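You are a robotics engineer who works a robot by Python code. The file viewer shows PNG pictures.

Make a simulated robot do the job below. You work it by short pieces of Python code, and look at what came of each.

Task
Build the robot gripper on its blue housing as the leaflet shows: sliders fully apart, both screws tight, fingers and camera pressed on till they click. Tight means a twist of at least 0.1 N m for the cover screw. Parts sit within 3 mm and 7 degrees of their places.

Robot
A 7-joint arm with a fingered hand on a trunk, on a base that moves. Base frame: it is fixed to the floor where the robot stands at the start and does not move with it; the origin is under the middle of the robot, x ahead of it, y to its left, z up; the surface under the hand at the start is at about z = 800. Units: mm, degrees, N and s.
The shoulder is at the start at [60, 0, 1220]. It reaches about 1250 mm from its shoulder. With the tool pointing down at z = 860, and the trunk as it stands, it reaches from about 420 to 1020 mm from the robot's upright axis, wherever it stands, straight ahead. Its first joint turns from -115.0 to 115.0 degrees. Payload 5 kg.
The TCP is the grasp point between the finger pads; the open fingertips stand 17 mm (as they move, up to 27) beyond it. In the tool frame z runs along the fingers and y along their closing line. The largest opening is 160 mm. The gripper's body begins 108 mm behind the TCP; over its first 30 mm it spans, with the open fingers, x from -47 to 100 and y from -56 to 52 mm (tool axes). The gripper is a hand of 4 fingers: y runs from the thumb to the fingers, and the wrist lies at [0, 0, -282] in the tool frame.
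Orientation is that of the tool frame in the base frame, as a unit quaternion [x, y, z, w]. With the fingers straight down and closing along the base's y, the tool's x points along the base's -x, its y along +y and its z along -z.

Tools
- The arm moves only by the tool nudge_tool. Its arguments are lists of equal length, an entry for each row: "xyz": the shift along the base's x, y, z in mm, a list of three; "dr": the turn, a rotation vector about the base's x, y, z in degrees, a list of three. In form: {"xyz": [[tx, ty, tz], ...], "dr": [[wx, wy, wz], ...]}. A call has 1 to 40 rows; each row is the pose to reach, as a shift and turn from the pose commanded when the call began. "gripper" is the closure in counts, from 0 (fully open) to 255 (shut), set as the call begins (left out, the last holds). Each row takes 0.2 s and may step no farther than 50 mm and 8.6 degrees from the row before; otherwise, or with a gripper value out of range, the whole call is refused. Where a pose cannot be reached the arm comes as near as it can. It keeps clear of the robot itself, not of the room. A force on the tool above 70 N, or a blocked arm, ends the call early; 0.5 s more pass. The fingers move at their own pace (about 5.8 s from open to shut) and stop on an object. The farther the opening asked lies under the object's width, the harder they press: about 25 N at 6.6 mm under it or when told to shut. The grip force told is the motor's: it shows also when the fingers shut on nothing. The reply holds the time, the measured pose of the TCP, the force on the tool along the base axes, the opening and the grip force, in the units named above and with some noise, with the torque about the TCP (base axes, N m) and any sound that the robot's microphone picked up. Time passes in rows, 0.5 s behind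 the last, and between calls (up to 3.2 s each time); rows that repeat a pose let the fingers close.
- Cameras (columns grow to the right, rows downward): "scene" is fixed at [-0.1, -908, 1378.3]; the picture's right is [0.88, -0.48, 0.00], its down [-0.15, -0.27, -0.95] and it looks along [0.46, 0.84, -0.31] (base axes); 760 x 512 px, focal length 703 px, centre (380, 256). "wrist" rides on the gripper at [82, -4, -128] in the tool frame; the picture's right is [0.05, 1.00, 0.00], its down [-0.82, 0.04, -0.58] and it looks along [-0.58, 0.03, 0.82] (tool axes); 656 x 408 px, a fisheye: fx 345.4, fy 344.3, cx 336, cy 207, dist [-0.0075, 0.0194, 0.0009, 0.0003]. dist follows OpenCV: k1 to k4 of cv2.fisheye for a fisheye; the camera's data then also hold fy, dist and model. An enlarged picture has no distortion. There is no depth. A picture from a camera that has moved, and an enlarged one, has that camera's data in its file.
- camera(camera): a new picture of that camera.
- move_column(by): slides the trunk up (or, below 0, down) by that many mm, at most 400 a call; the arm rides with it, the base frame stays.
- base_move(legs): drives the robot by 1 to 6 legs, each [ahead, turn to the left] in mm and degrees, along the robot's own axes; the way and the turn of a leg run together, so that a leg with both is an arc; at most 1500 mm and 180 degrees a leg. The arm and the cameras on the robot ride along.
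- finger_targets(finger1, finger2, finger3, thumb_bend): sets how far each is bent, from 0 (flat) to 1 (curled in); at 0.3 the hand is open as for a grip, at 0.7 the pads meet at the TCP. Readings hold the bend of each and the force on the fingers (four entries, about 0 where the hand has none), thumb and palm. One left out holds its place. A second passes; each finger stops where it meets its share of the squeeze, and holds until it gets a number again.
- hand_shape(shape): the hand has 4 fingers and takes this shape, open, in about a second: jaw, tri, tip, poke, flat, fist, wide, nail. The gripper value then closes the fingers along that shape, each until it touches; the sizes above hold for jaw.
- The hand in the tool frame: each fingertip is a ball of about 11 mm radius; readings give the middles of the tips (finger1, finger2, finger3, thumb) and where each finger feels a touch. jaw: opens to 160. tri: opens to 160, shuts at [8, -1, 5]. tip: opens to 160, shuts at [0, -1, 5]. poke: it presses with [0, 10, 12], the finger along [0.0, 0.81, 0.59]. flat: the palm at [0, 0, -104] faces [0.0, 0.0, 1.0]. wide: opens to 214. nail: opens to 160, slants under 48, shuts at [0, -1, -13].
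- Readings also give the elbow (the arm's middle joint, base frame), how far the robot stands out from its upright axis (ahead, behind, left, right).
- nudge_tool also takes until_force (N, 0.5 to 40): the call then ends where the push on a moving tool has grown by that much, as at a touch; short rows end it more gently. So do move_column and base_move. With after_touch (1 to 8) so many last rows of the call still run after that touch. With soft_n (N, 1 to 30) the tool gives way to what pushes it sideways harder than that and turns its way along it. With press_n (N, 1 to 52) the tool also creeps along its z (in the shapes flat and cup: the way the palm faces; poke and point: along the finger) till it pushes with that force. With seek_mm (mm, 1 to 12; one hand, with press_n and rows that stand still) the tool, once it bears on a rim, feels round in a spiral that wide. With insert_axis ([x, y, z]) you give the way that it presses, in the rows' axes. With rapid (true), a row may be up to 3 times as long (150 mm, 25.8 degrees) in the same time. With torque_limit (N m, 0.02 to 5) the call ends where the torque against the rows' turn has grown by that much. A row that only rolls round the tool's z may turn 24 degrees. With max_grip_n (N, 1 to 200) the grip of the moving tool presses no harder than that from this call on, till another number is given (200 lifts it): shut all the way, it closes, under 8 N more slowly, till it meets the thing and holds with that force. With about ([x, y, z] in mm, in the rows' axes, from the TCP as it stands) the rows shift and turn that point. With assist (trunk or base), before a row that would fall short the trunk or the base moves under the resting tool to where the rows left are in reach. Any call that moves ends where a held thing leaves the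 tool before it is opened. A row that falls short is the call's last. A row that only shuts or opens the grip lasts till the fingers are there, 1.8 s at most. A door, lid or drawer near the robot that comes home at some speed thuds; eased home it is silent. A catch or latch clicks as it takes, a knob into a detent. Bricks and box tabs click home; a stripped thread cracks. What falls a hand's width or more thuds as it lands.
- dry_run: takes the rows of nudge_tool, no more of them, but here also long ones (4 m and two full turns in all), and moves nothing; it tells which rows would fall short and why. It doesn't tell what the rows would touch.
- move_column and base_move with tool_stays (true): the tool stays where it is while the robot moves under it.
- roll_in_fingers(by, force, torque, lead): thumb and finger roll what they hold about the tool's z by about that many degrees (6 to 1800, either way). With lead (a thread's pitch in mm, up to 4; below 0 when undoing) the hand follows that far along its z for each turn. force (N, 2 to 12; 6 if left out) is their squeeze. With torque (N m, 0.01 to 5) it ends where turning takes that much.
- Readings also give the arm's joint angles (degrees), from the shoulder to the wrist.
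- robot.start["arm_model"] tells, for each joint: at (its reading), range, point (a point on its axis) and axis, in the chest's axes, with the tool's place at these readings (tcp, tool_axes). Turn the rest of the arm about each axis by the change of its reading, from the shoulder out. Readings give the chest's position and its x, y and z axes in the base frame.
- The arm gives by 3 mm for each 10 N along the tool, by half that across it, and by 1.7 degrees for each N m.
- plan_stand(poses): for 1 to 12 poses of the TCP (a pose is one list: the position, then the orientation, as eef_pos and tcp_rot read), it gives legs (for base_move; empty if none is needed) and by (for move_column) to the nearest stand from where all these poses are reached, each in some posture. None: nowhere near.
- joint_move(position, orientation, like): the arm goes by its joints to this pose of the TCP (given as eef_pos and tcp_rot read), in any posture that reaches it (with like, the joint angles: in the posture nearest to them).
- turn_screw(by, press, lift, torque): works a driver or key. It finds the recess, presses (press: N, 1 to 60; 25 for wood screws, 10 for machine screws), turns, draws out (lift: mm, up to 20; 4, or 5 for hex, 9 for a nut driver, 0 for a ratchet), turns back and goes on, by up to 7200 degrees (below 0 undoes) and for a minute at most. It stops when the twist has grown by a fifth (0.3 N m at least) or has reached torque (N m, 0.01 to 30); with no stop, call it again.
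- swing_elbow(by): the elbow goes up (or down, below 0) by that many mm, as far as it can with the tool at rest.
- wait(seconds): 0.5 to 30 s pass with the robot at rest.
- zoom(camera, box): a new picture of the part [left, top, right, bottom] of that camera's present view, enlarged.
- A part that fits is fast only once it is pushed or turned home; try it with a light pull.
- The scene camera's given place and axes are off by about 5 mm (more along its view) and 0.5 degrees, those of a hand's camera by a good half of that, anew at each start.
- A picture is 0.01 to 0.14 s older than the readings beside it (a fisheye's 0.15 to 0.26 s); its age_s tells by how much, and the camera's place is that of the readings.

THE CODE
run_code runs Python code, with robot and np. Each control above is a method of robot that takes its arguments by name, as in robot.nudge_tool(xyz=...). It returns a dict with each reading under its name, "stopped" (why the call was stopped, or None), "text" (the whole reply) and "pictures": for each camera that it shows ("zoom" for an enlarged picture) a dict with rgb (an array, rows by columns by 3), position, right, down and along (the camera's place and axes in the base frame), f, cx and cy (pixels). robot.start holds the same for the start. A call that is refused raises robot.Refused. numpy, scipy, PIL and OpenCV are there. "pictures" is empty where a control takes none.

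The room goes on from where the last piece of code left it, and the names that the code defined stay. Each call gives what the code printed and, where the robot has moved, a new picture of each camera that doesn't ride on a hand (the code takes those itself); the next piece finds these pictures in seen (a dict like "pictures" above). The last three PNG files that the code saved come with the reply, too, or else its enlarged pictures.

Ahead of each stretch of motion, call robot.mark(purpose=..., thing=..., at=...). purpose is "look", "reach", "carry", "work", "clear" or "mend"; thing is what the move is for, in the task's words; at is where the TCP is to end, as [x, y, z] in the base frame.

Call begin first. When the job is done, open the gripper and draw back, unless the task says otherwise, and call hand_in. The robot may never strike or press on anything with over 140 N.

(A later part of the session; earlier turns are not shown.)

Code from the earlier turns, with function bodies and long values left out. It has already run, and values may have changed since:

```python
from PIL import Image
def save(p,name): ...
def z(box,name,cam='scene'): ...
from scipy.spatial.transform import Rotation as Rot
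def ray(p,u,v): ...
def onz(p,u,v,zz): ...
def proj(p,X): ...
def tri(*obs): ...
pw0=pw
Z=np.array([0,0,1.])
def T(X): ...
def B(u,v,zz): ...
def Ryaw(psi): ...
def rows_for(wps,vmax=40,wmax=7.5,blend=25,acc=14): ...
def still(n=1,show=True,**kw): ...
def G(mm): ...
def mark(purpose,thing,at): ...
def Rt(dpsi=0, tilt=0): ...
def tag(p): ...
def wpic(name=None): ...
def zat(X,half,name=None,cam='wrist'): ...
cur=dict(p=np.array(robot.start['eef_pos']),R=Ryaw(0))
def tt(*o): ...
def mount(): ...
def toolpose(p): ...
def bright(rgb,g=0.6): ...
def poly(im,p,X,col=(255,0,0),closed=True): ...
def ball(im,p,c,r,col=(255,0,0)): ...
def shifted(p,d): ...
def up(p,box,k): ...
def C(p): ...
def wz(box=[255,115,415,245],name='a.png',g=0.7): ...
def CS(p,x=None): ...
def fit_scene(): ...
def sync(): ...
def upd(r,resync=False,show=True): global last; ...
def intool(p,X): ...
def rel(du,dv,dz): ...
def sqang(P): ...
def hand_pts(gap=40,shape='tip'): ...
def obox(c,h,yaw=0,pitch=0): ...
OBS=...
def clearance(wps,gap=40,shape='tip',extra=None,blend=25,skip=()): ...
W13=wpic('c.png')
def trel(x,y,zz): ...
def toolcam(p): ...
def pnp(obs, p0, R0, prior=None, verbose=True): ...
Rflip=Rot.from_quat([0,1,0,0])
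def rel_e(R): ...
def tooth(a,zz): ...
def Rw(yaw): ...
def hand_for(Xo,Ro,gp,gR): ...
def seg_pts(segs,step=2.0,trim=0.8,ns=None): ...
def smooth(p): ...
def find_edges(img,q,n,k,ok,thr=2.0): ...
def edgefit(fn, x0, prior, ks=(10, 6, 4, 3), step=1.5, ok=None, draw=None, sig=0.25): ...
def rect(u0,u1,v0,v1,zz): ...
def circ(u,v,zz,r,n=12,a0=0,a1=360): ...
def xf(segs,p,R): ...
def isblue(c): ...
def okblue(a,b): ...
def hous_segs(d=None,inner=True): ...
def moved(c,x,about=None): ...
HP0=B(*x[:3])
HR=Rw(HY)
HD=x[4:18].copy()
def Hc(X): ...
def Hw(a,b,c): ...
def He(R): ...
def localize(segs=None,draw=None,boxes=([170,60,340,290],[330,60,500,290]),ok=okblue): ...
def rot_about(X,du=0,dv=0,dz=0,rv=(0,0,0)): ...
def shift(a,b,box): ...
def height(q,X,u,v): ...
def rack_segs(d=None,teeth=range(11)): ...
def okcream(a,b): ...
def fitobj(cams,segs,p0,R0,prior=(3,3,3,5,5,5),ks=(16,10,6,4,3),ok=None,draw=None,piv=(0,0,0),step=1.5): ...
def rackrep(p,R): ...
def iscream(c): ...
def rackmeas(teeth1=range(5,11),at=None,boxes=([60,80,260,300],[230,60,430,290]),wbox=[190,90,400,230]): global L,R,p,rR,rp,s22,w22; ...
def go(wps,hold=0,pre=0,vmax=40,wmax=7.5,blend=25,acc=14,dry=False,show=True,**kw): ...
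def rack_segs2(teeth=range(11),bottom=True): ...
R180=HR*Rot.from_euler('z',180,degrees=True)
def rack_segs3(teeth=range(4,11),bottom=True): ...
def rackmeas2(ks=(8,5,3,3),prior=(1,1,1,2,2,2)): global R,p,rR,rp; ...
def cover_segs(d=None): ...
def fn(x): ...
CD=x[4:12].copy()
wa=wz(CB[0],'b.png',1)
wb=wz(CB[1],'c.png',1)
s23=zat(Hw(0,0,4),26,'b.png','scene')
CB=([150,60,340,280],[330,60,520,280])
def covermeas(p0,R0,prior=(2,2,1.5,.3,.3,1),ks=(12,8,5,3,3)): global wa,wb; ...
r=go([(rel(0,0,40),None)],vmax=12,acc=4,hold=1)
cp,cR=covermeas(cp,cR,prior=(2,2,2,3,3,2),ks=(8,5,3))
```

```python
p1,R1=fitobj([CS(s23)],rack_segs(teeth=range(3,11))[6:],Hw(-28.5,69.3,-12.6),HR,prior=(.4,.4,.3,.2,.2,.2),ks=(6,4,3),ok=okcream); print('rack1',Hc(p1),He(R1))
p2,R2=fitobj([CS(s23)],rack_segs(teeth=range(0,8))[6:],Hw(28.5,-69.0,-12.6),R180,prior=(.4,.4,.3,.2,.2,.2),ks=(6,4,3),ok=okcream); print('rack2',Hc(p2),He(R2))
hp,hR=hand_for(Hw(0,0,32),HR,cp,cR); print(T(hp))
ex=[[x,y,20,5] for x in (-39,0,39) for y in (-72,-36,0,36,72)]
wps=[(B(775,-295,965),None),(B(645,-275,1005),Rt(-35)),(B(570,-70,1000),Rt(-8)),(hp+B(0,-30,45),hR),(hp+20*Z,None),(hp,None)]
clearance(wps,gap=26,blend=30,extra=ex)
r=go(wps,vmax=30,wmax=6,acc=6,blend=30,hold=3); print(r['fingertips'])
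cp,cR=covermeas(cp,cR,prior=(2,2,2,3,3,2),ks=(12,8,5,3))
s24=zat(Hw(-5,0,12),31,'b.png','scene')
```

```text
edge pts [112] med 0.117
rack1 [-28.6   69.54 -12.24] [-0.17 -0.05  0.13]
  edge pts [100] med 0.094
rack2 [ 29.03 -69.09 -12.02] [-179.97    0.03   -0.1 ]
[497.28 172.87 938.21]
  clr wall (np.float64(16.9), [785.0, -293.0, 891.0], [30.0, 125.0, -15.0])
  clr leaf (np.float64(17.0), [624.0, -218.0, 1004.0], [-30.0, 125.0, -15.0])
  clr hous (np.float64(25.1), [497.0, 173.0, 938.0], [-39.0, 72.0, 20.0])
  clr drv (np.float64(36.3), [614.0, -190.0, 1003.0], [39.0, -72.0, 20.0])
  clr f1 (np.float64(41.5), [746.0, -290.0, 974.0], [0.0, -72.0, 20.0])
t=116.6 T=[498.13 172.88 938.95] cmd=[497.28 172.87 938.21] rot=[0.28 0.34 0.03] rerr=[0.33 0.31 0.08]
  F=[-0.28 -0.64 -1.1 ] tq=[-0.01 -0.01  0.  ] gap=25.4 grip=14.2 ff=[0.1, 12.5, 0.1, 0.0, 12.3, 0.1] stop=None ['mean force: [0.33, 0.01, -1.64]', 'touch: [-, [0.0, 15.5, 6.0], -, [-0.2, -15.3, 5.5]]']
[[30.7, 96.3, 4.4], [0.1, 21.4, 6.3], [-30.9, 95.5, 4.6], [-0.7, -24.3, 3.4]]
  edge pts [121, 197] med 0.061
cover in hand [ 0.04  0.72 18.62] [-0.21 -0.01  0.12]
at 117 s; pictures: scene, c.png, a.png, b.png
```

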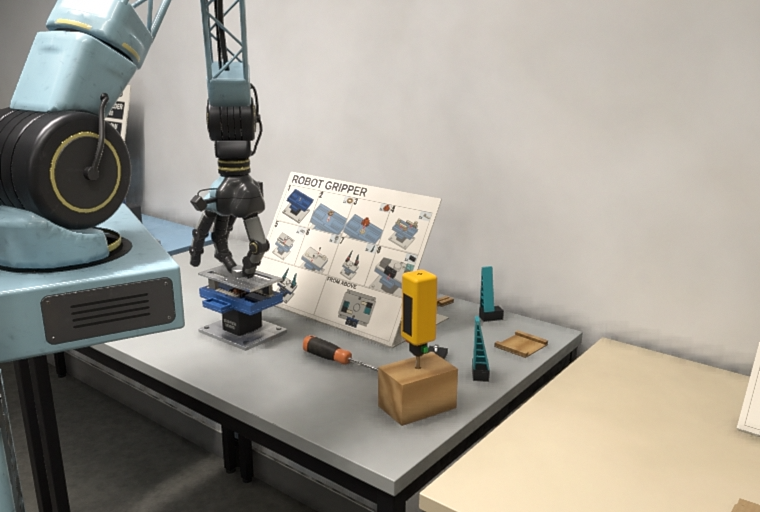

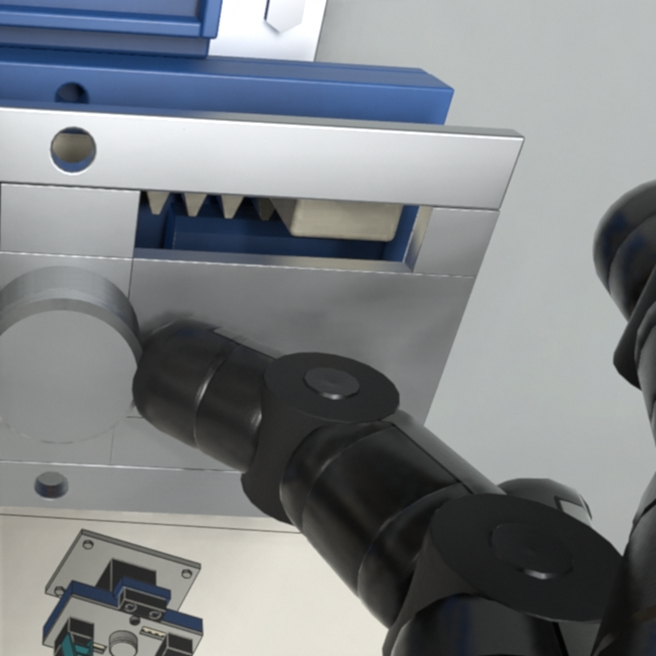

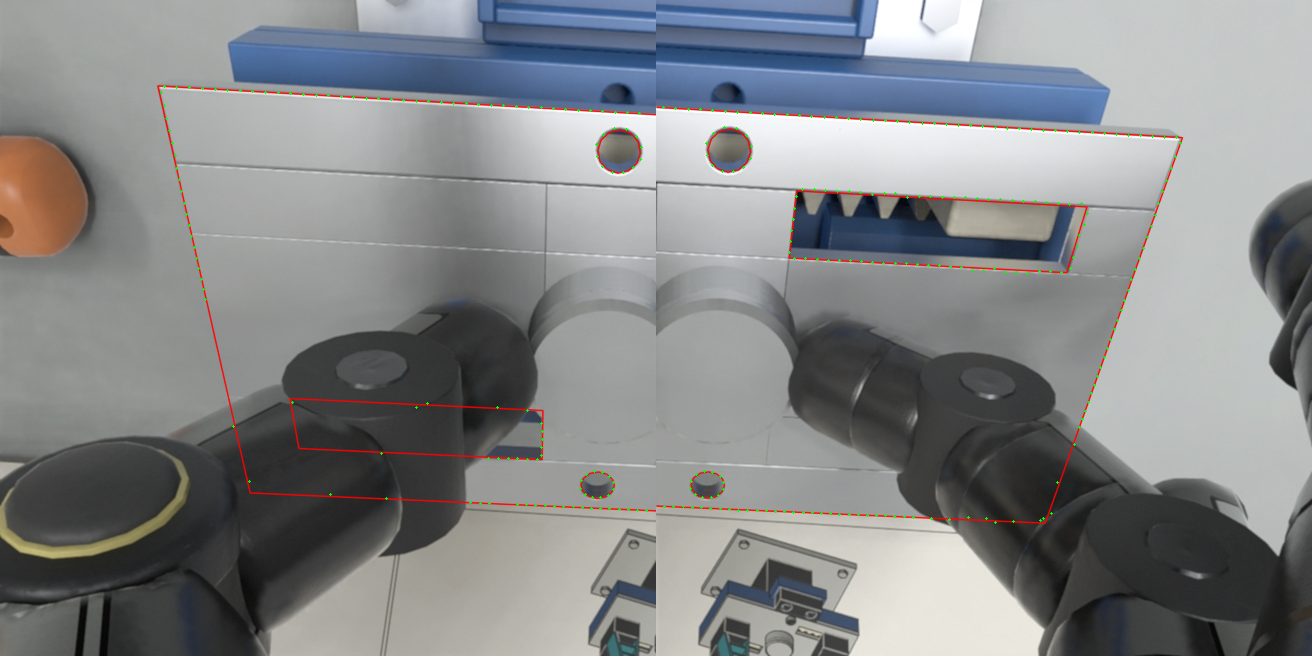

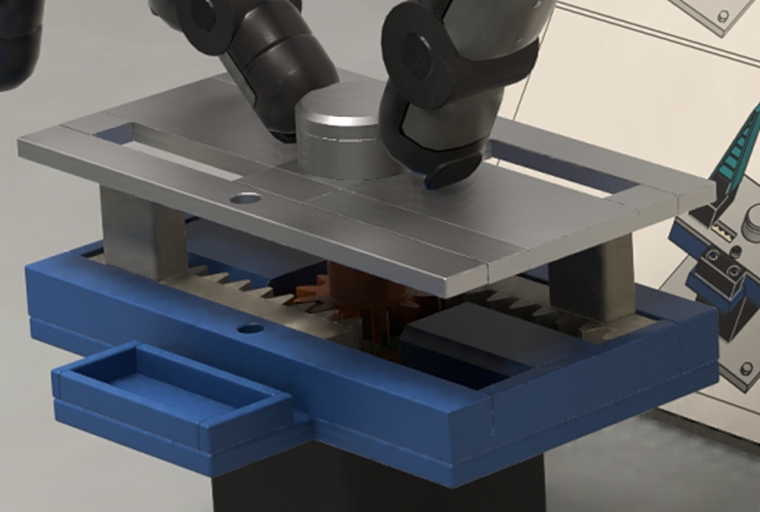

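```python
def front_segs():
    a,b,c,e,bw,bs,bz,ho,hr,s0,s1,sv,sz,sw=HD
    return [((-a,-b,0),(-a,b,0)),((-a,-b,0),(-33,-b,0)),((-a,b,0),(-33,b,0)),((-a,b,0),(-a,b,-17)),((-a,-b,0),(-a,-b,-17))]+rect(s0,s1,-sv,sv,sz)+rect(s0+sw,s1-sw,-sv+sw,sv-sw,sz)
def coverpose(draw='a.png'):
    global s24
    pics=[tag(robot.zoom(camera='wrist',box=list(b))['pictures']['zoom']) for b in ([170,0,340,160],[330,0,500,160])]
    s24=zat(Hw(-5,0,12),31,'b.png','scene')
    tp,tR=toolpose(pics[0]); hs_=xf(front_segs(),HP0,HR); cs_=cover_segs()+[((-41.8,-74.9,-4.1),(-41.8,74.9,-4.1)),((-41.8,-74.9,-4.1),(41.8,-74.9,-4.1))]
    def pose(x):
        R=Rot.from_rotvec(np.radians(B(*x[3:])))*tR; return tp+B(*x[:3])+R.apply(cp),R*cR
    def fn(x): return [(moved(C(p),x,tp),hs_) for p in pics]+[(CS(s24),xf(cs_,*pose(x)))]
    e=edgefit(fn,np.r_[T(cur['p']-tp)*.6,0,0,0],[2,2,2,.3,.3,.3],ks=(10,6,4,3,3),step=2,draw=draw)
    p,R=pose(e); print('e',e,'\ncover',Hc(p),He(R)); return p,R
p,R=coverpose()
```

```text
edge pts [113, 135, 412] med 0.127
e [-0.68 -0.24 -0.47 -0.1  -0.38  0.22] 
cover [ 0.21 -0.09 32.12] [ 0.3  -0.05  0.3 ]
at 117 s; pictures: b.png
```

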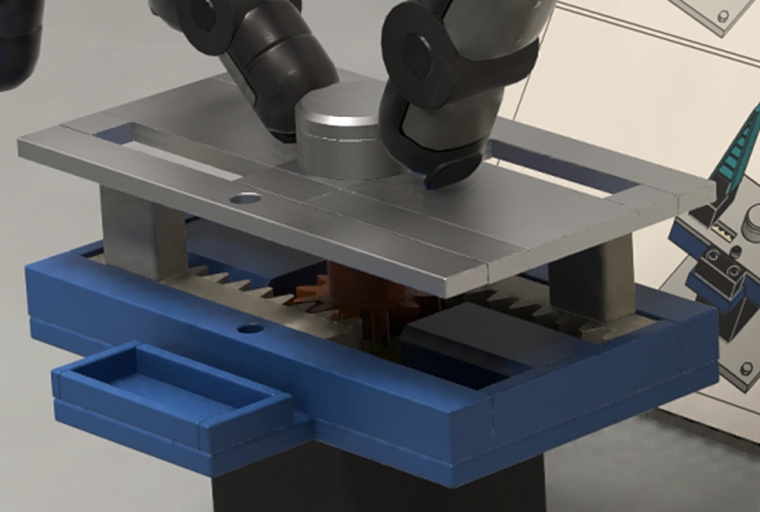

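```python
r=go([(rel(0,0.2,-3),None),(rel(0,0.2,-23),None)],vmax=2.5,acc=0.8,blend=0,until_force=3,hold=3); print(r['fingertips'])
cp,cR=covermeas(cp,cR,prior=(2,2,2,3,3,2),ks=(12,8,5,3))
p,R=coverpose('loc.png')
```

```text
t=119.8 T=[496.39 171.37 914.06] cmd=[497.28 173.07 915.21] rot=[-0.13  0.03  0.04] rerr=[-0.09  0.    0.09]
  F=[ 0.04  0.09 -2.1 ] tq=[ 0.01 -0.01 -0.01] gap=25.4 grip=14.1 ff=[0.0, 12.6, 0.1, 0.0, 12.4, 0.0] stop=None ['mean force: [0.17, 0.19, -1.7]', 'touch: [-, [0.3, 15.3, 6.0], -, [0.4, -15.6, 4.8]]']
[[30.7, 96.3, 4.4], [0.1, 21.4, 6.3], [-30.9, 95.5, 4.6], [-0.7, -24.3, 3.4]]
  edge pts [124, 184] med 0.066
cover in hand [-0.13  0.6  18.62] [-0.06 -0.56  0.33]
  edge pts [97, 109, 401] med 0.165
e [-0.27  0.99  0.28 -0.15 -0.59 -0.08] 
cover [-0.79 -0.66  7.98] [ 0.16 -1.12  0.05]
at 120 s; pictures: scene, c.png, a.png, b.png
```

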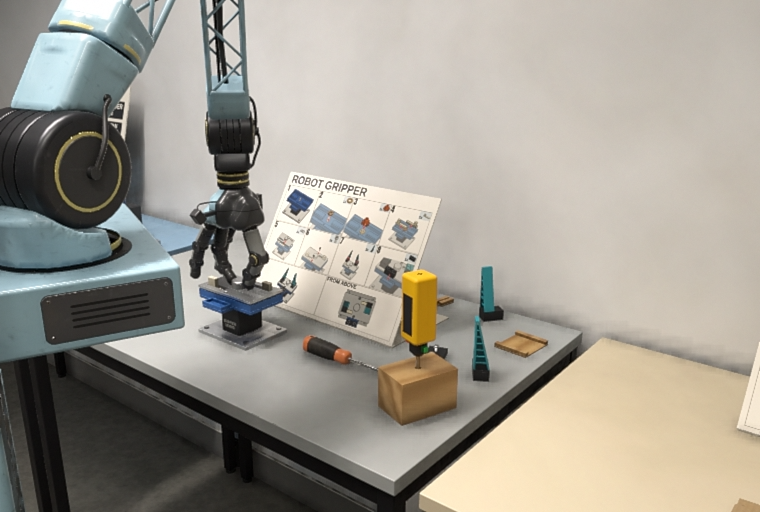

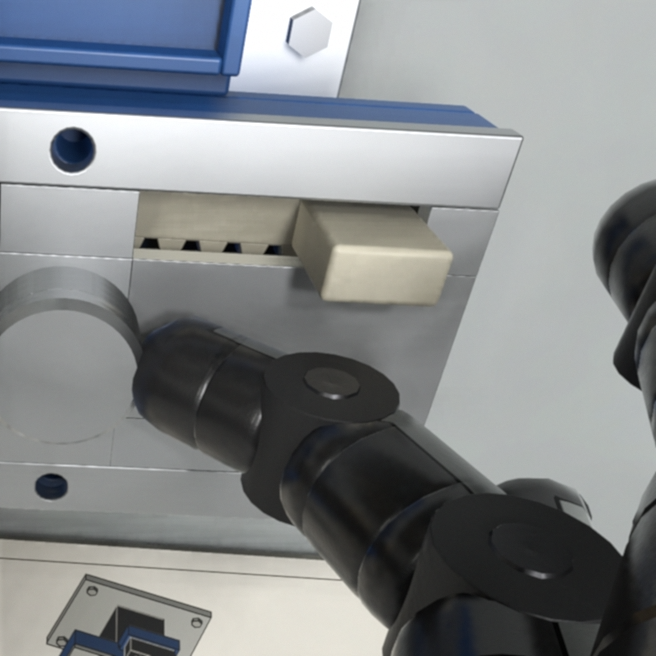

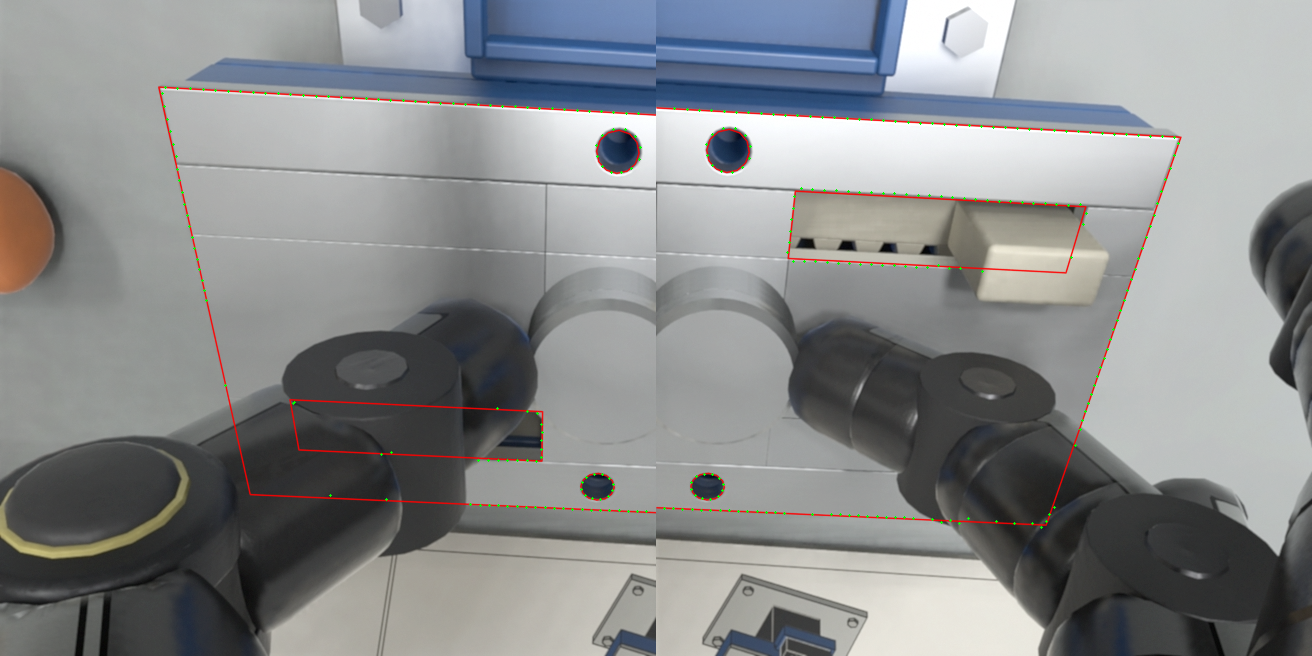

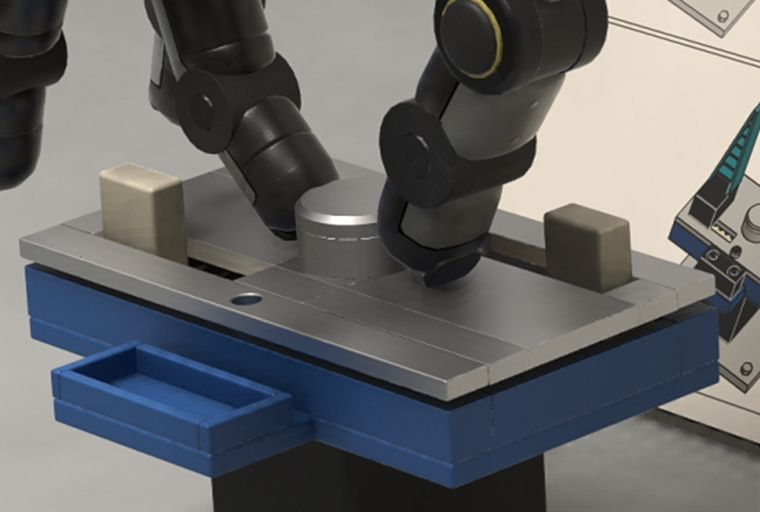

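```python
def side_segs(zb): return [((-HD[0],-HD[1],zb),(-HD[0],-30,zb)),((-HD[0],40,zb),(-HD[0],HD[1],zb)),((-HD[0],-HD[1],zb),(HD[0],-HD[1],zb))]
zb=edgefit(lambda x:[(CS(s24),xf(side_segs(x[0]),HP0,HR))],[-18.3],[2],ks=(5,3,2))[0]; print(zb)
def front_segs():
    a,b,c,e,bw,bs,bz,ho,hr,s0,s1,sv,sz,sw=HD
    return side_segs(zb)[:2]+[((-a,b,-3),(-a,b,zb)),((-a,-b,-3),(-a,-b,zb))]+rect(s0,s1,-sv,sv,sz)+rect(s0+sw,s1-sw,-sv+sw,sv-sw,sz)
cp,cR=np.array([0.04,0.72,18.62]),Rflip*Rot.from_euler('zyx',[-0.21,-0.01,0.12],degrees=True)
p,R=coverpose('a.png'); Image.open('a.png').save('c.png'); wz([310,95,370,155],'b.png',0.7);
```

```text
edge pts [100] med 0.064
-18.535657726913993
  edge pts [94, 107, 374] med 0.135
e [-0.95  1.05  0.56 -0.1  -0.87  0.09] 
cover [-1.54 -0.46  8.25] [ 0.17 -0.85 -0.11]
at 120 s; pictures: b.png
```

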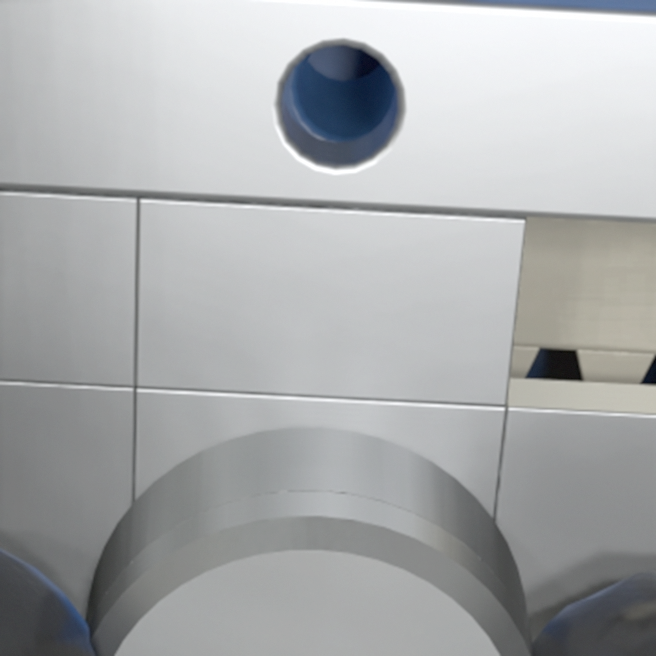

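View /workdir/runs/start0/a.png

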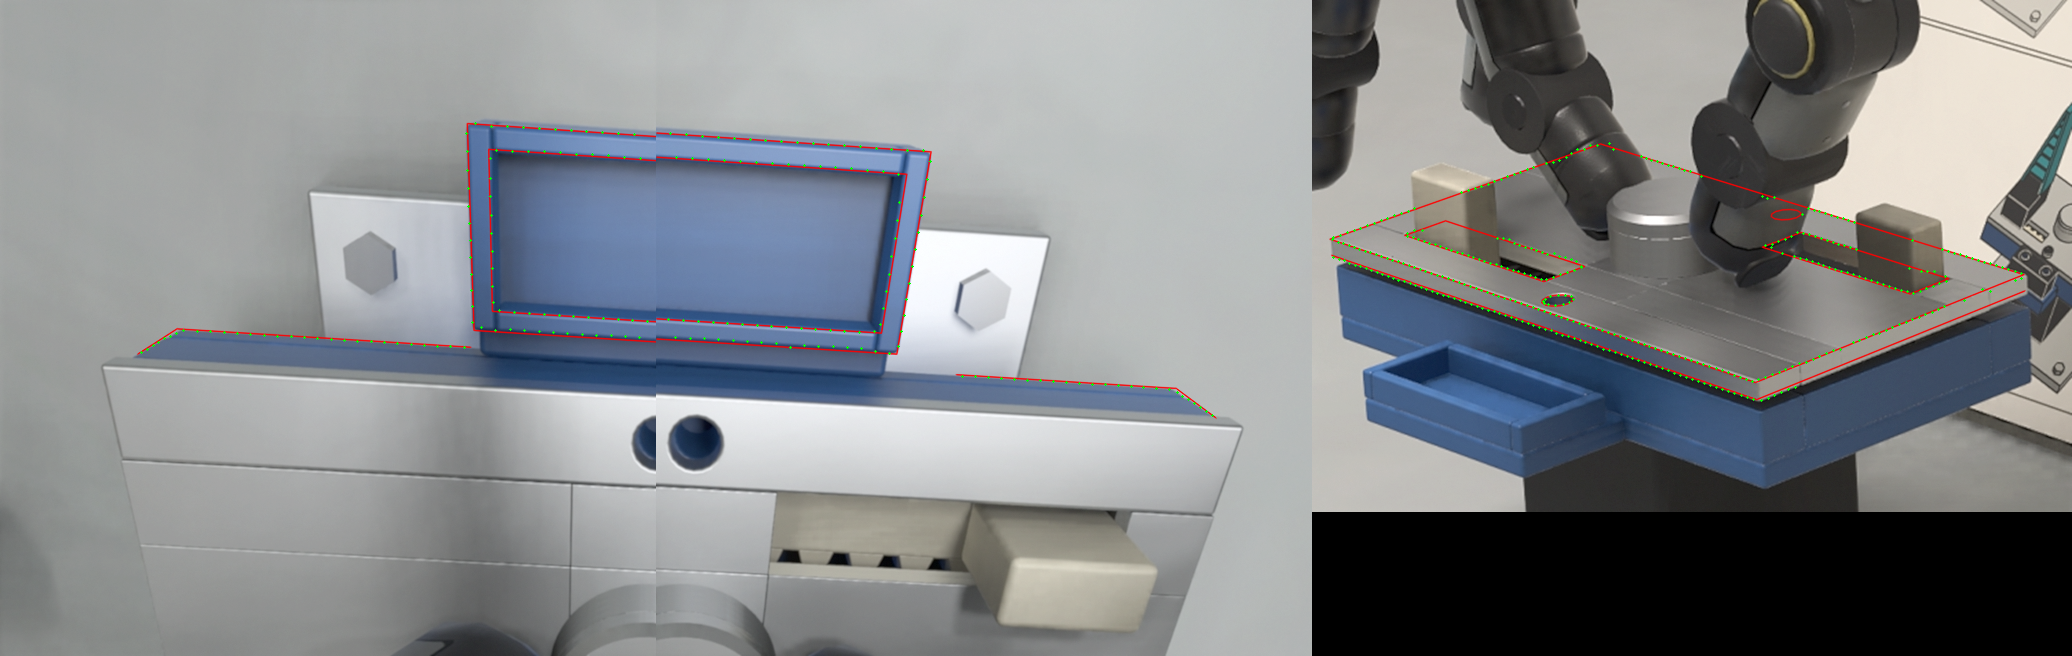

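```python
r=go([(rel(0.5,0.4,-4.6),None)],vmax=1.5,acc=0.8,hold=3); print(r['fingertips'])
def coverflat(p0=(0,0,0)):
    global s24,wh
    s24=zat(Hw(-5,0,12),31,'b.png','scene')
    sa=zat(Hw(-20,35,4),16,None,'scene'); sb=zat(Hw(0,-45,4),16,None,'scene')
    cs_=cover_segs()
    def fn(x):
        s=xf(cs_,Hw(x[0],x[1],x[3]),HR*Rot.from_euler('z',x[2],degrees=True)); return [(CS(sa),s),(CS(sb),s)]
    e=edgefit(fn,np.r_[p0,4.1],[1,1,1,.01],ks=(7,5,3,3),step=1.5,draw='a.png'); print('cover flat',e)
    Image.open('a.png').save('c.png')
    wh=wz([310,80,370,140],'b.png',0.6); return e
e=coverflat()
wh2=wz([305,185,365,245],'a.png',0.6)
```

```text
t=121.5 T=[497.19 172.79 911.46] cmd=[497.78 173.47 910.61] rot=[-0.12  0.04  0.04] rerr=[-0.08  0.01  0.09]
  F=[ 0.29 -0.34  0.  ] tq=[ 0.01 -0.02  0.02] gap=25.4 grip=14.0 ff=[0.0, 13.0, 0.0, 0.0, 13.0, 0.0] stop=None ['mean force: [-0.34, 0.37, -0.27]', 'touch: [-, [-0.4, 14.8, 6.3], -, [0.4, -16.5, 5.4]]']
[[30.7, 96.3, 4.4], [0.1, 21.4, 6.3], [-30.9, 95.5, 4.6], [-0.7, -24.3, 3.4]]
  edge pts [210, 163] med 0.109
cover flat [1.28 1.57 0.21 4.1 ]
at 122 s; pictures: scene, c.png, b.png, a.png
```

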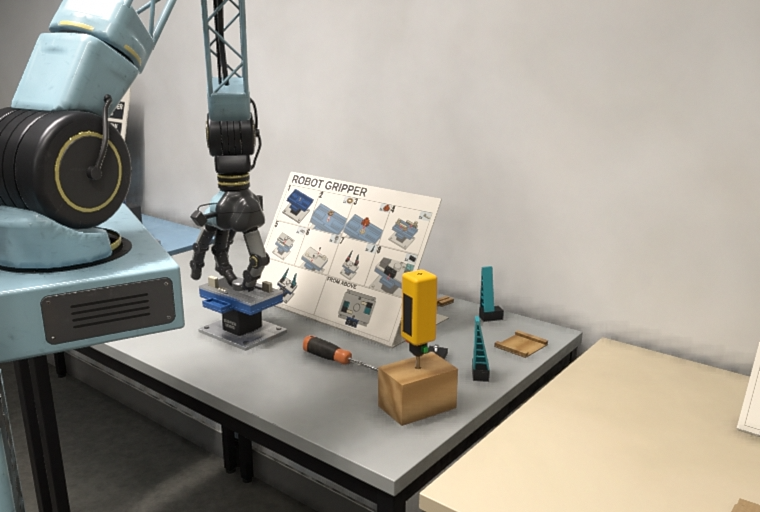

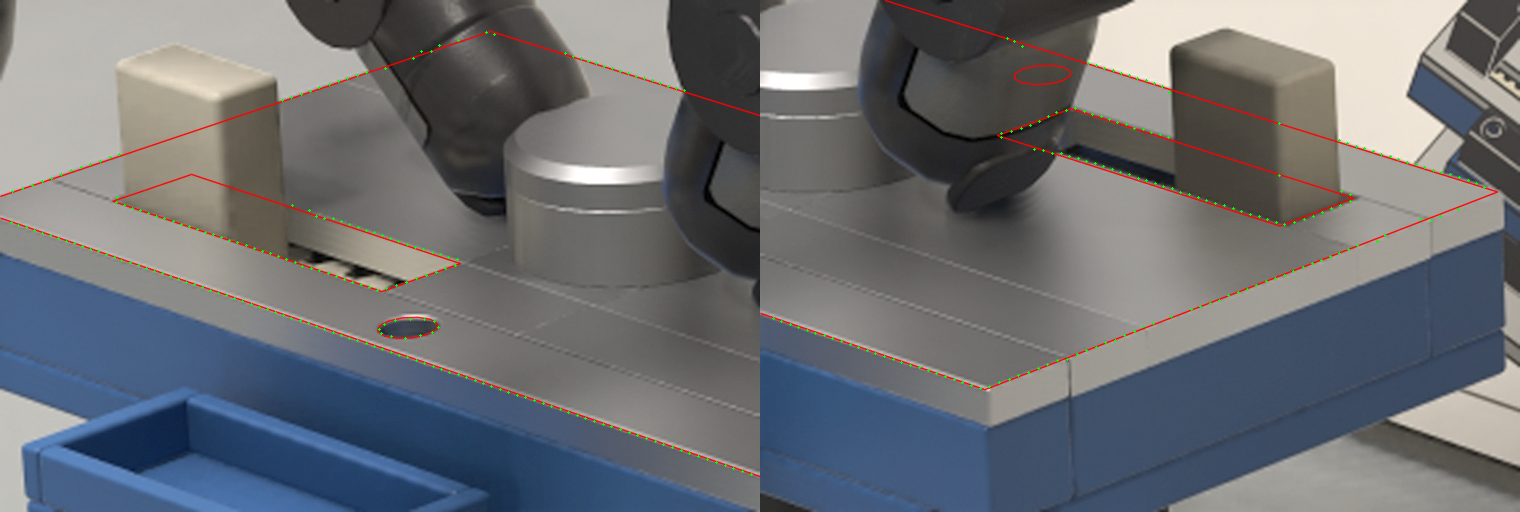

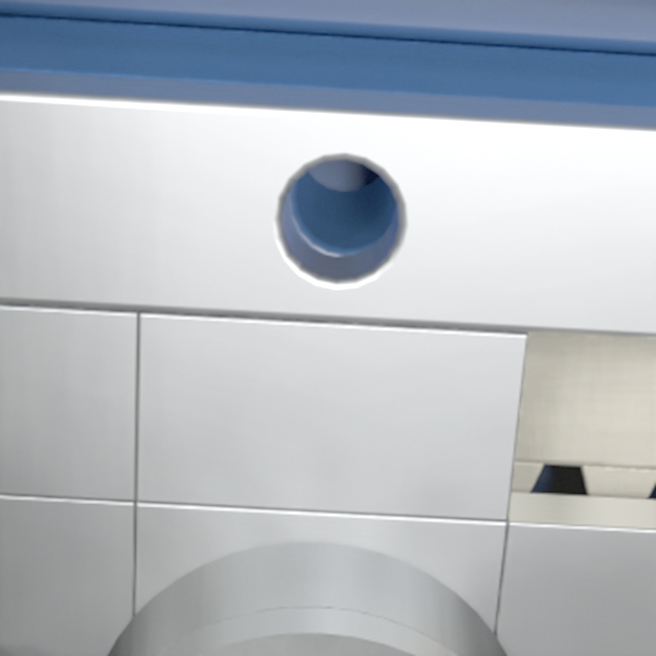

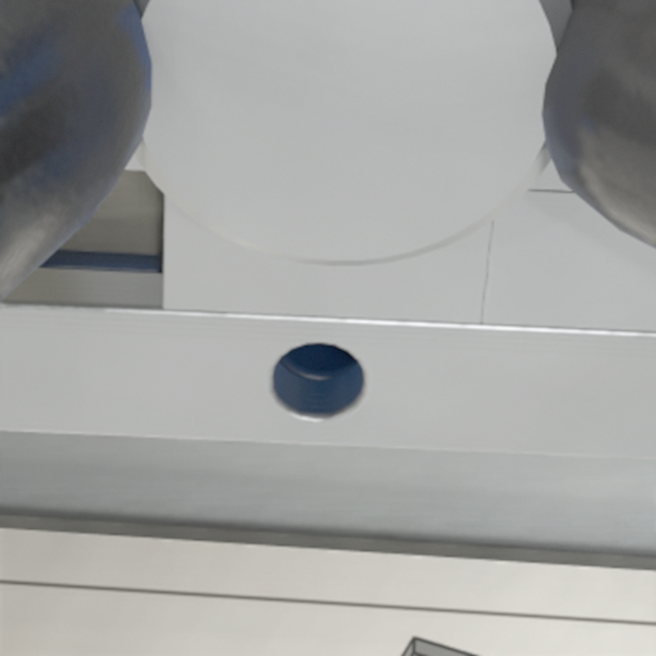

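```python
mark('clear','cover',B(498,173,960))
r=go([(rel(0,0,0.6),None)],gripper=G(40),max_grip_n=200,hold=2)
sd1=tag(z([375,262,465,372],'a.png'))
sd2=tag(z([396,334,452,372],'b.png')); Image.fromarray(bright(sd2['rgb'],0.65)).save('b.png')
sd3=tag(z([372,345,466,430],'c.png'))
```

```text
t=123.7 T=[497.37 172.94 911.67] cmd=[497.78 173.47 911.21] rot=[-0.11  0.03  0.03] rerr=[-0.07  0.    0.08]
  F=[0.41 0.7  1.7 ] tq=[ 0.03  0.03 -0.03] gap=41.6 grip=0.0 ff=[0.1, 1.1, 0.1, 0.0, 0.3, 0.0] stop=None ['mean force: [-0.21, -0.14, 1.13]', 'touch: [-, [-0.3, 29.7, 19.6], -, -]']
at 124 s; pictures: scene, a.png, b.png, c.png
```

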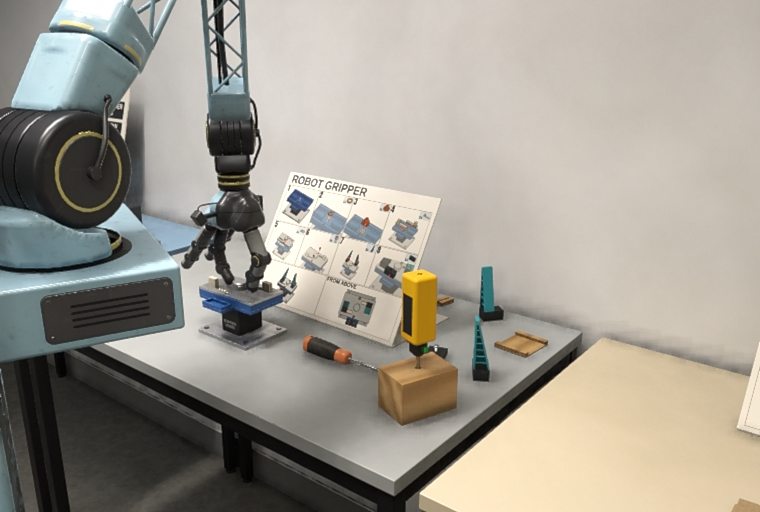

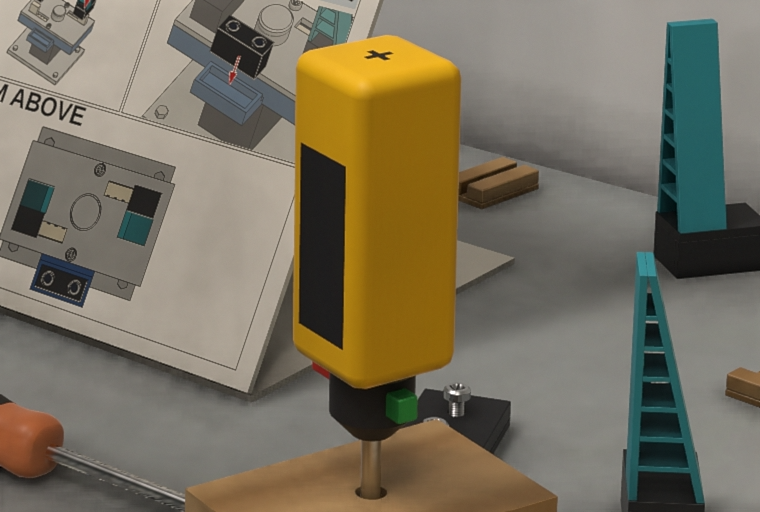

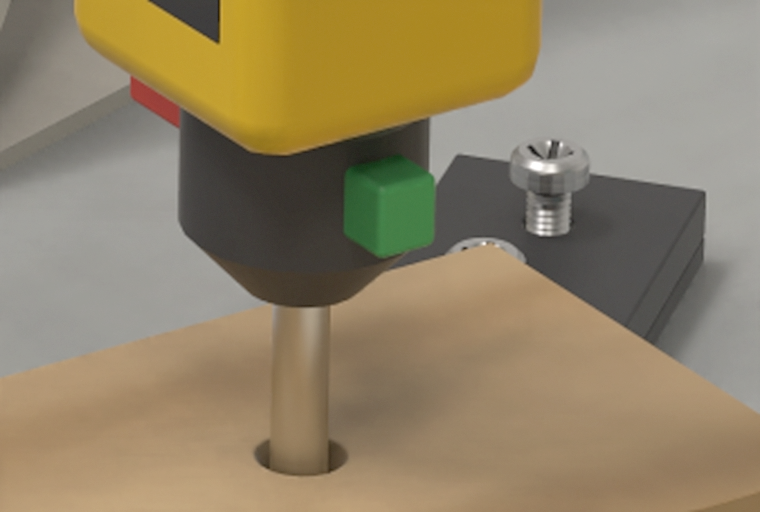

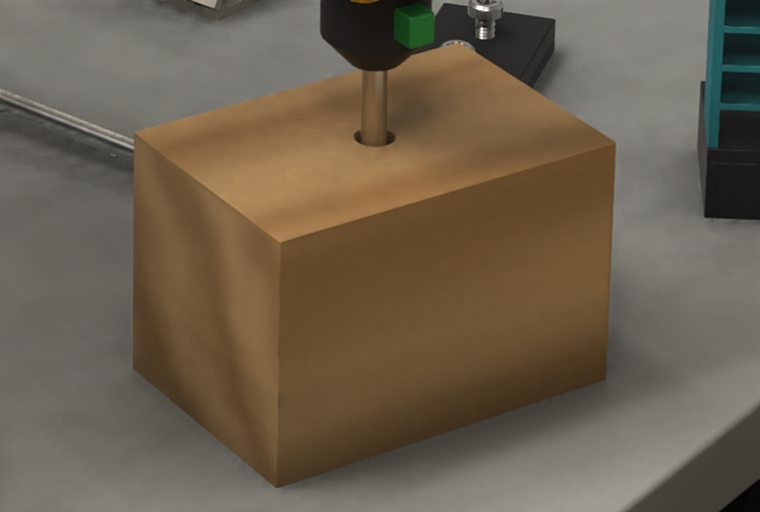

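```python
q=CS(sd3); Pb=[onz(q,*uv,800.2) for uv in [(133,368),(277,488),(606,379)]]; hb=[height(q,P_,*uv) for P_,uv in zip(Pb,[(134,133),(281,242),(616,144)])]
print([T(x) for x in Pb],hb,np.linalg.norm(Pb[0]-Pb[1]),np.linalg.norm(Pb[2]-Pb[1]),T((Pb[0]+Pb[2])/2),np.degrees(np.arctan2(*T(Pb[2]-Pb[1])[1::-1])),np.degrees(np.arctan2(*T(Pb[0]-Pb[1])[1::-1])))
Xh=onz(q,374.5,138,800.2+np.mean(hb)); print('hole',T(Xh))
q=CS(sd1); ht=height(q,Xh,378,55); print(ht,proj(q,Xh+ht*Z),proj(q,Xh))
sc=q['f']/np.dot(Xh+100*Z-q['position'],q['along']); print(sc,(457-295)/sc)
def drv_segs(a,b,z0,z1): 
    return rect(-a,a,-b,b,z0)+rect(-a,a,-b,b,z1)+[((i*a,j*b,z0),(i*a,j*b,z1)) for i in(-1,1) for j in (-1,1)]
im=sd1['rgb'].copy()
for a,b in xf(drv_segs(21,21,49,158),Xh,Rw(-19)): poly(im,q,[a,b])
Image.fromarray(im).save('a.png')
q=CS(sd2); print(height(q,Xh,300,297),height(q,Xh,303,215))
Xs2=tt((q,550,153),(C(pw0),323,154)); tt((q,550,153),(C(W13),248,34)); print(height(q,Xs2,549,228),(591-510)/(q['f']/np.dot(Xs2-q['position'],q['along'])))
print(T(onz(C(pw0),286,85,Xs2[2])),T(onz(C(pw0),323,154,Xs2[2])))
```

```text
[array([ 435.13, -218.36,  800.2 ]), array([ 410.83, -283.82,  800.2 ]), array([ 508.59, -320.63,  800.2 ])] [np.float64(69.60000000000002), np.float64(69.79999999999995), np.float64(69.29999999999995)] 69.81801679869453 104.46062204090052 [ 471.86 -269.5   800.2 ] -20.633720929966145 69.63990104135847
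hole [ 471.83 -269.57  869.77]
157.10000000000014 [380.91  54.96] [371.01 493.13]
3.0397199048085475 53.29438404628381
20.600000000000023 31.100000000000023
[ 647.57 -190.11  820.79] [0.41, 0.41]
[ 647.08 -190.    821.02] [0.06, 0.06]
-11.199999999999932 11.12199067088966
[ 615.77 -201.14  820.79] [ 647.76 -190.47  820.79]
at 124 s; pictures: a.png
```

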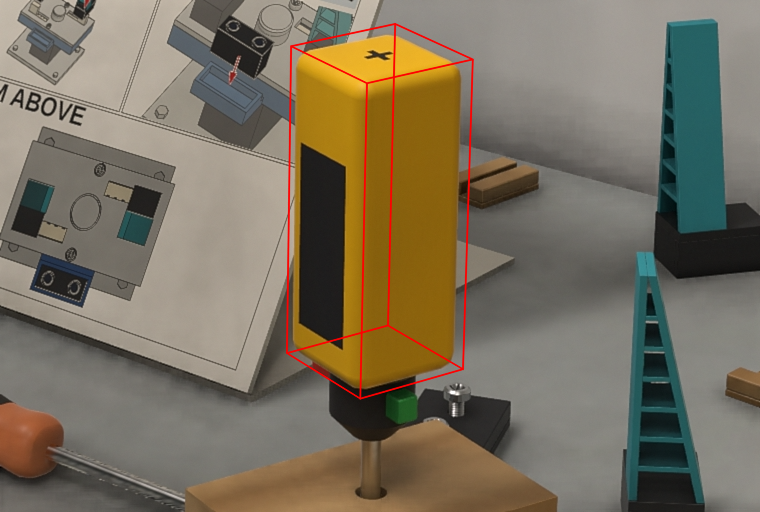

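```python
r=go([(rel(0,0,55),None)],show=False)
mark('reach','electric screwdriver',B(471.5,-269,942))
r=upd(robot.hand_shape(shape='jaw'),show=False)
OBS['drv']=obox((471.8,-269.5,973),(20,20,54),-20.5); OBS['blk']=obox((471.8,-269.5,835),(52,35,35),-20.5)
wps=[(B(490,0,1075),Rt(-10)),(B(471.5,-269,1085),Rt(-20.5)),(B(471.5,-269,1055),None)]
clearance(wps,gap=100,shape='jaw',blend=30)
r=go(wps,blend=30,acc=10,gripper=G(62),hold=3); print(r['fingertips'])
w25=wz([255,80,415,230],'a.png',0.8)
s25=zat(B(471,-269,1020),40,'b.png','scene')
s24=zat(Hw(-5,0,8),31,'c.png','scene')
```

```text
clr drv (np.float64(34.8), [471.0, -269.0, 1055.0], [0.0, 61.0, 6.0])
  clr hous (np.float64(63.3), [498.0, 168.0, 969.0], [-30.0, 61.0, 6.0])
  clr cam (np.float64(136.7), [498.0, 168.0, 969.0], [-30.0, 61.0, 6.0])
  clr leaf (np.float64(141.7), [498.0, 168.0, 969.0], [-30.0, 61.0, 6.0])
  clr table (np.float64(151.3), [498.0, 168.0, 969.0], [-30.0, 61.0, 6.0])
t=129.6 T=[ 472.2  -269.19 1056.71] cmd=[ 471.5 -269.  1055. ] rot=[ -0.01   0.14 -20.45] rerr=[0.02 0.14 0.05]
  F=[ 0.7  -0.41  0.8 ] tq=[ 0.02  0.01 -0.01] gap=61.8 grip=0.1 ff=[0.0, 0.0, 0.1, 0.0, 0.0, 0.0] stop=None ['mean force: [0.2, 0.13, 0.03]']
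[[30.0, 41.1, 6.7], [-0.7, 41.0, 6.5], [-30.1, 40.8, 6.5], [-0.6, -43.6, 5.1]]
at 130 s; pictures: scene, a.png, b.png, c.png
```

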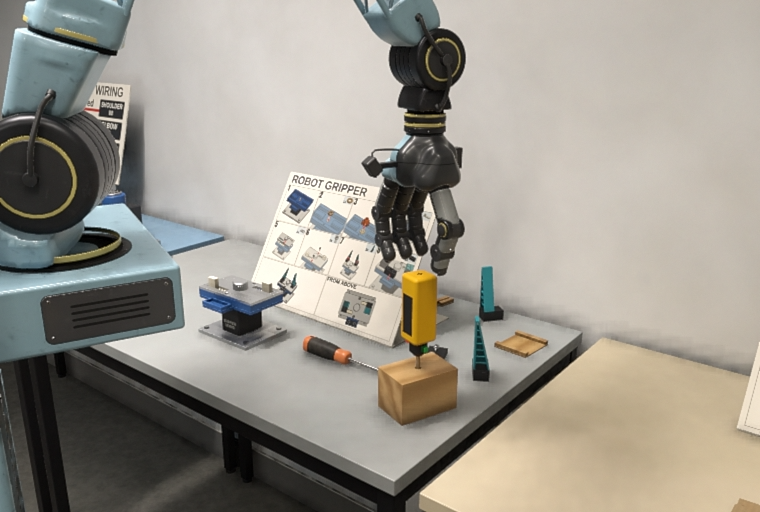

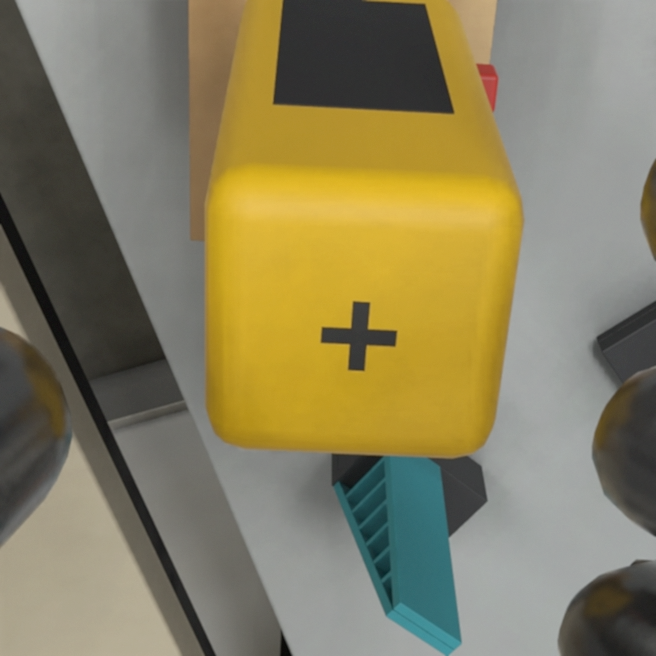

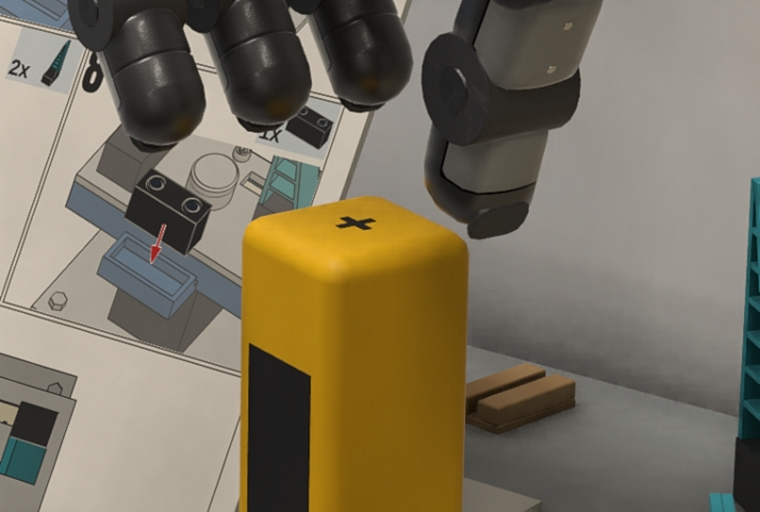

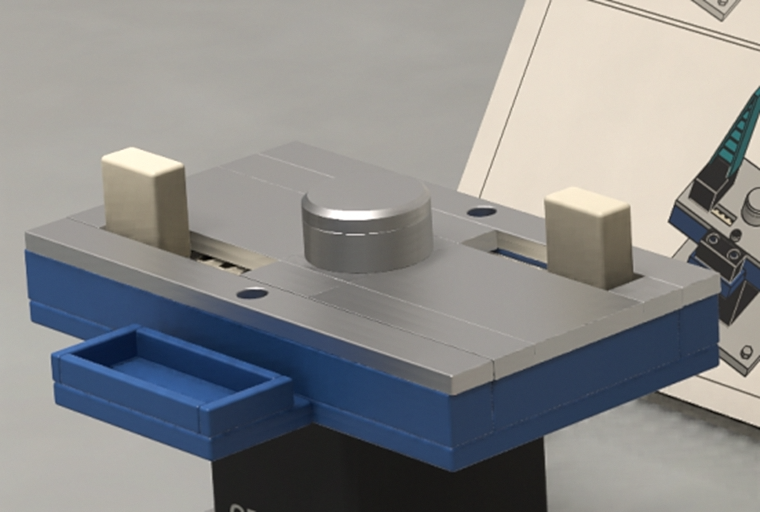

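```python
Xt=tt((C(w25),359,336),(CS(s25),355,223)); print(intool(w25,onz(C(w25),359,336,Xt[2])))
a=tt((C(w25),274,103),(CS(s25),311,377)); b=tt((C(w25),454,113),(CS(s25),249,343)); print(np.linalg.norm(a-b),np.degrees(np.arctan2(*T(b-a)[1::-1]))-90,intool(w25,a),intool(w25,b))
w25b=wz([265,0,405,120],'b.png',0.8)
def coverflat(zt=5.0):
    sa=zat(Hw(-20,35,4),16,None,'scene'); sb=zat(Hw(0,-45,4),16,None,'scene')
    cs_=cover_segs()+[((-41.8,-74.9,-zt),(-41.8,74.9,-zt)),((-41.8,-74.9,-zt),(41.8,-74.9,-zt))][:0]
    def fn(x):
        s=xf(cs_,Hw(x[0],x[1],zt),HR*Rot.from_euler('z',x[2],degrees=True)); return [(CS(sa),s),(CS(sb),s)]
    e=edgefit(fn,np.zeros(3),[1,1,1],ks=(7,5,3,3),step=1.5); print('cover flat',e)
    Image.fromarray(np.hstack([sa['rgb'],sb['rgb']])).save('c.png'); return e
coverflat();
```

```text
[ 473.98 -266.15 1025.13] [0.72, 0.72]
[ 0.05  3.77 31.58]
[ 449.54 -271.16  994.78] [0.91, 0.91]
[ 458.57 -246.75  994.88] [0.78, 0.78]
26.029080572600087 -20.285104413194887 [20.39 -9.73 61.99] [20.46 16.3  61.88]
  edge pts [230, 196] med 0.087
cover flat [-0.35 -1.3   0.17]
at 130 s; pictures: b.png, c.png
```

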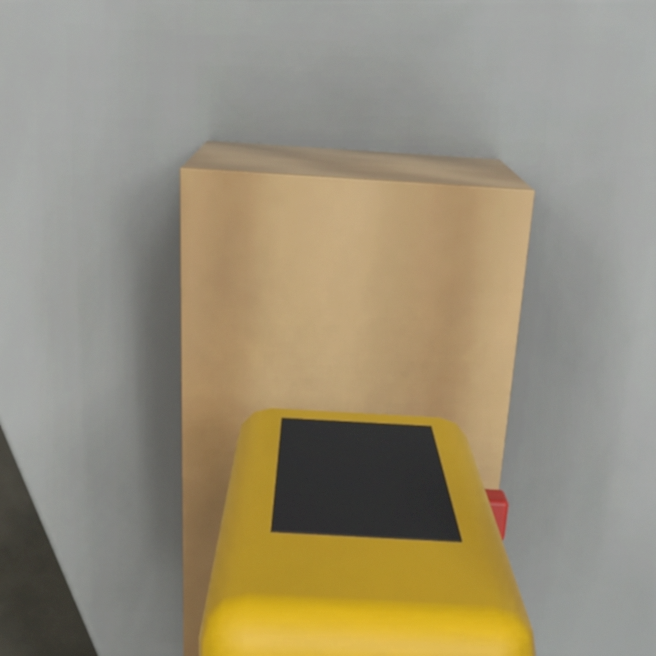

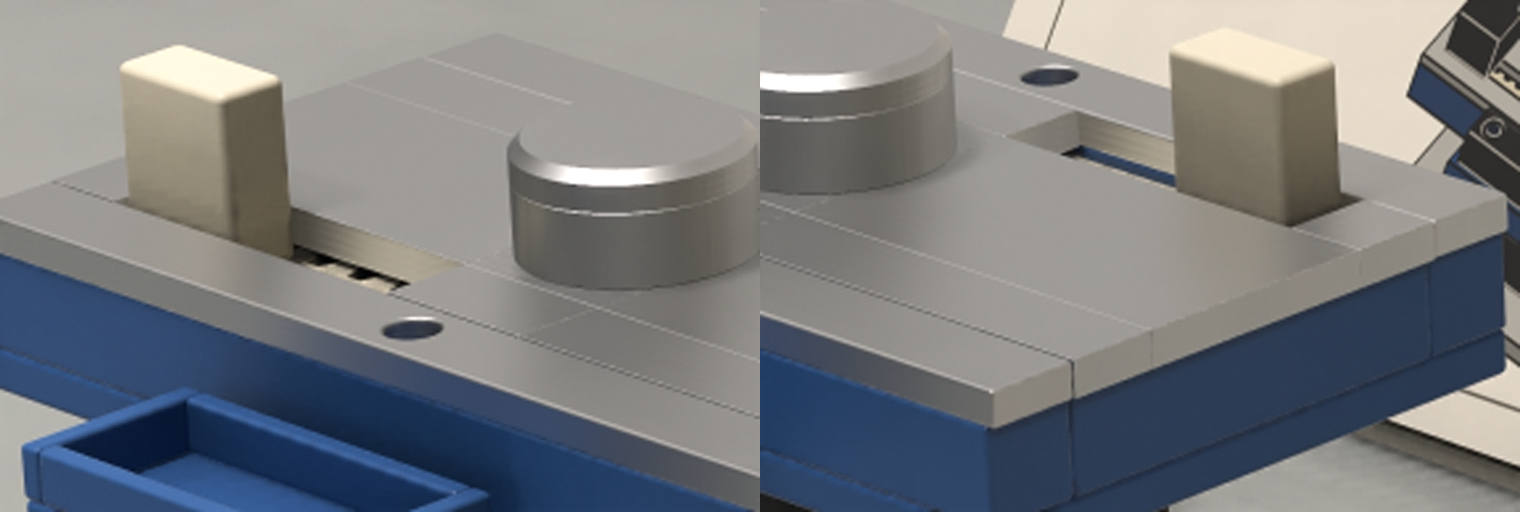

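```python
r=go([(trel(0.3,1.9,20),None),(trel(0.3,1.9,116.5),None)],vmax=22,acc=7,blend=5,gripper=G(50),hold=1); print(r['fingertips'])
s26=tag(z([365,215,475,372],'b.png'))
DP=(cur['p'].copy(),cur['R'])
r=still(5,gripper=255,max_grip_n=200); print(r['fingertips'])
s27=tag(z([365,215,475,372],'c.png')); W27=wpic('a.png')
```

```text
t=131.6 T=[ 471.87 -268.24  939.42] cmd=[ 471.88 -267.12  938.5 ] rot=[  0.1    0.34 -20.45] rerr=[0.16 0.31 0.05]
  F=[0.05 0.63 0.2 ] tq=[ 0.03 -0.01  0.  ] gap=50.4 grip=0.0 ff=[0.1, 0.1, 0.0, 0.0, 0.1, 0.0] stop=None []
[[30.3, 35.5, 6.2], [0.1, 35.1, 6.0], [-30.5, 35.5, 5.4], [0.8, -37.8, 4.2]]
t=134.9 T=[ 471.73 -268.35  938.99] cmd=[ 471.88 -267.12  938.5 ] rot=[  0.13   0.28 -20.47] rerr=[0.17 0.25 0.03]
  F=[-0.45 -2.31 -0.2 ] tq=[0.01 0.02 0.  ] gap=26.3 grip=24.7 ff=[3.1, 13.2, 4.1, 0.0, 18.5, 0.0] stop=None ['mean force: [0.0, -0.04, 0.12]', 'touch: [[20.2, 21.6, -12.6], [0.3, 24.5, 6.2], [-21.2, 17.3, 0.9], [0.3, -17.4, 3.1]]']
[[30.3, 2.7, 4.0], [-0.1, 30.7, 7.1], [-30.4, 12.6, 4.0], [-0.4, -28.2, 3.2]]
at 135 s; pictures: scene, b.png, c.png, a.png
```

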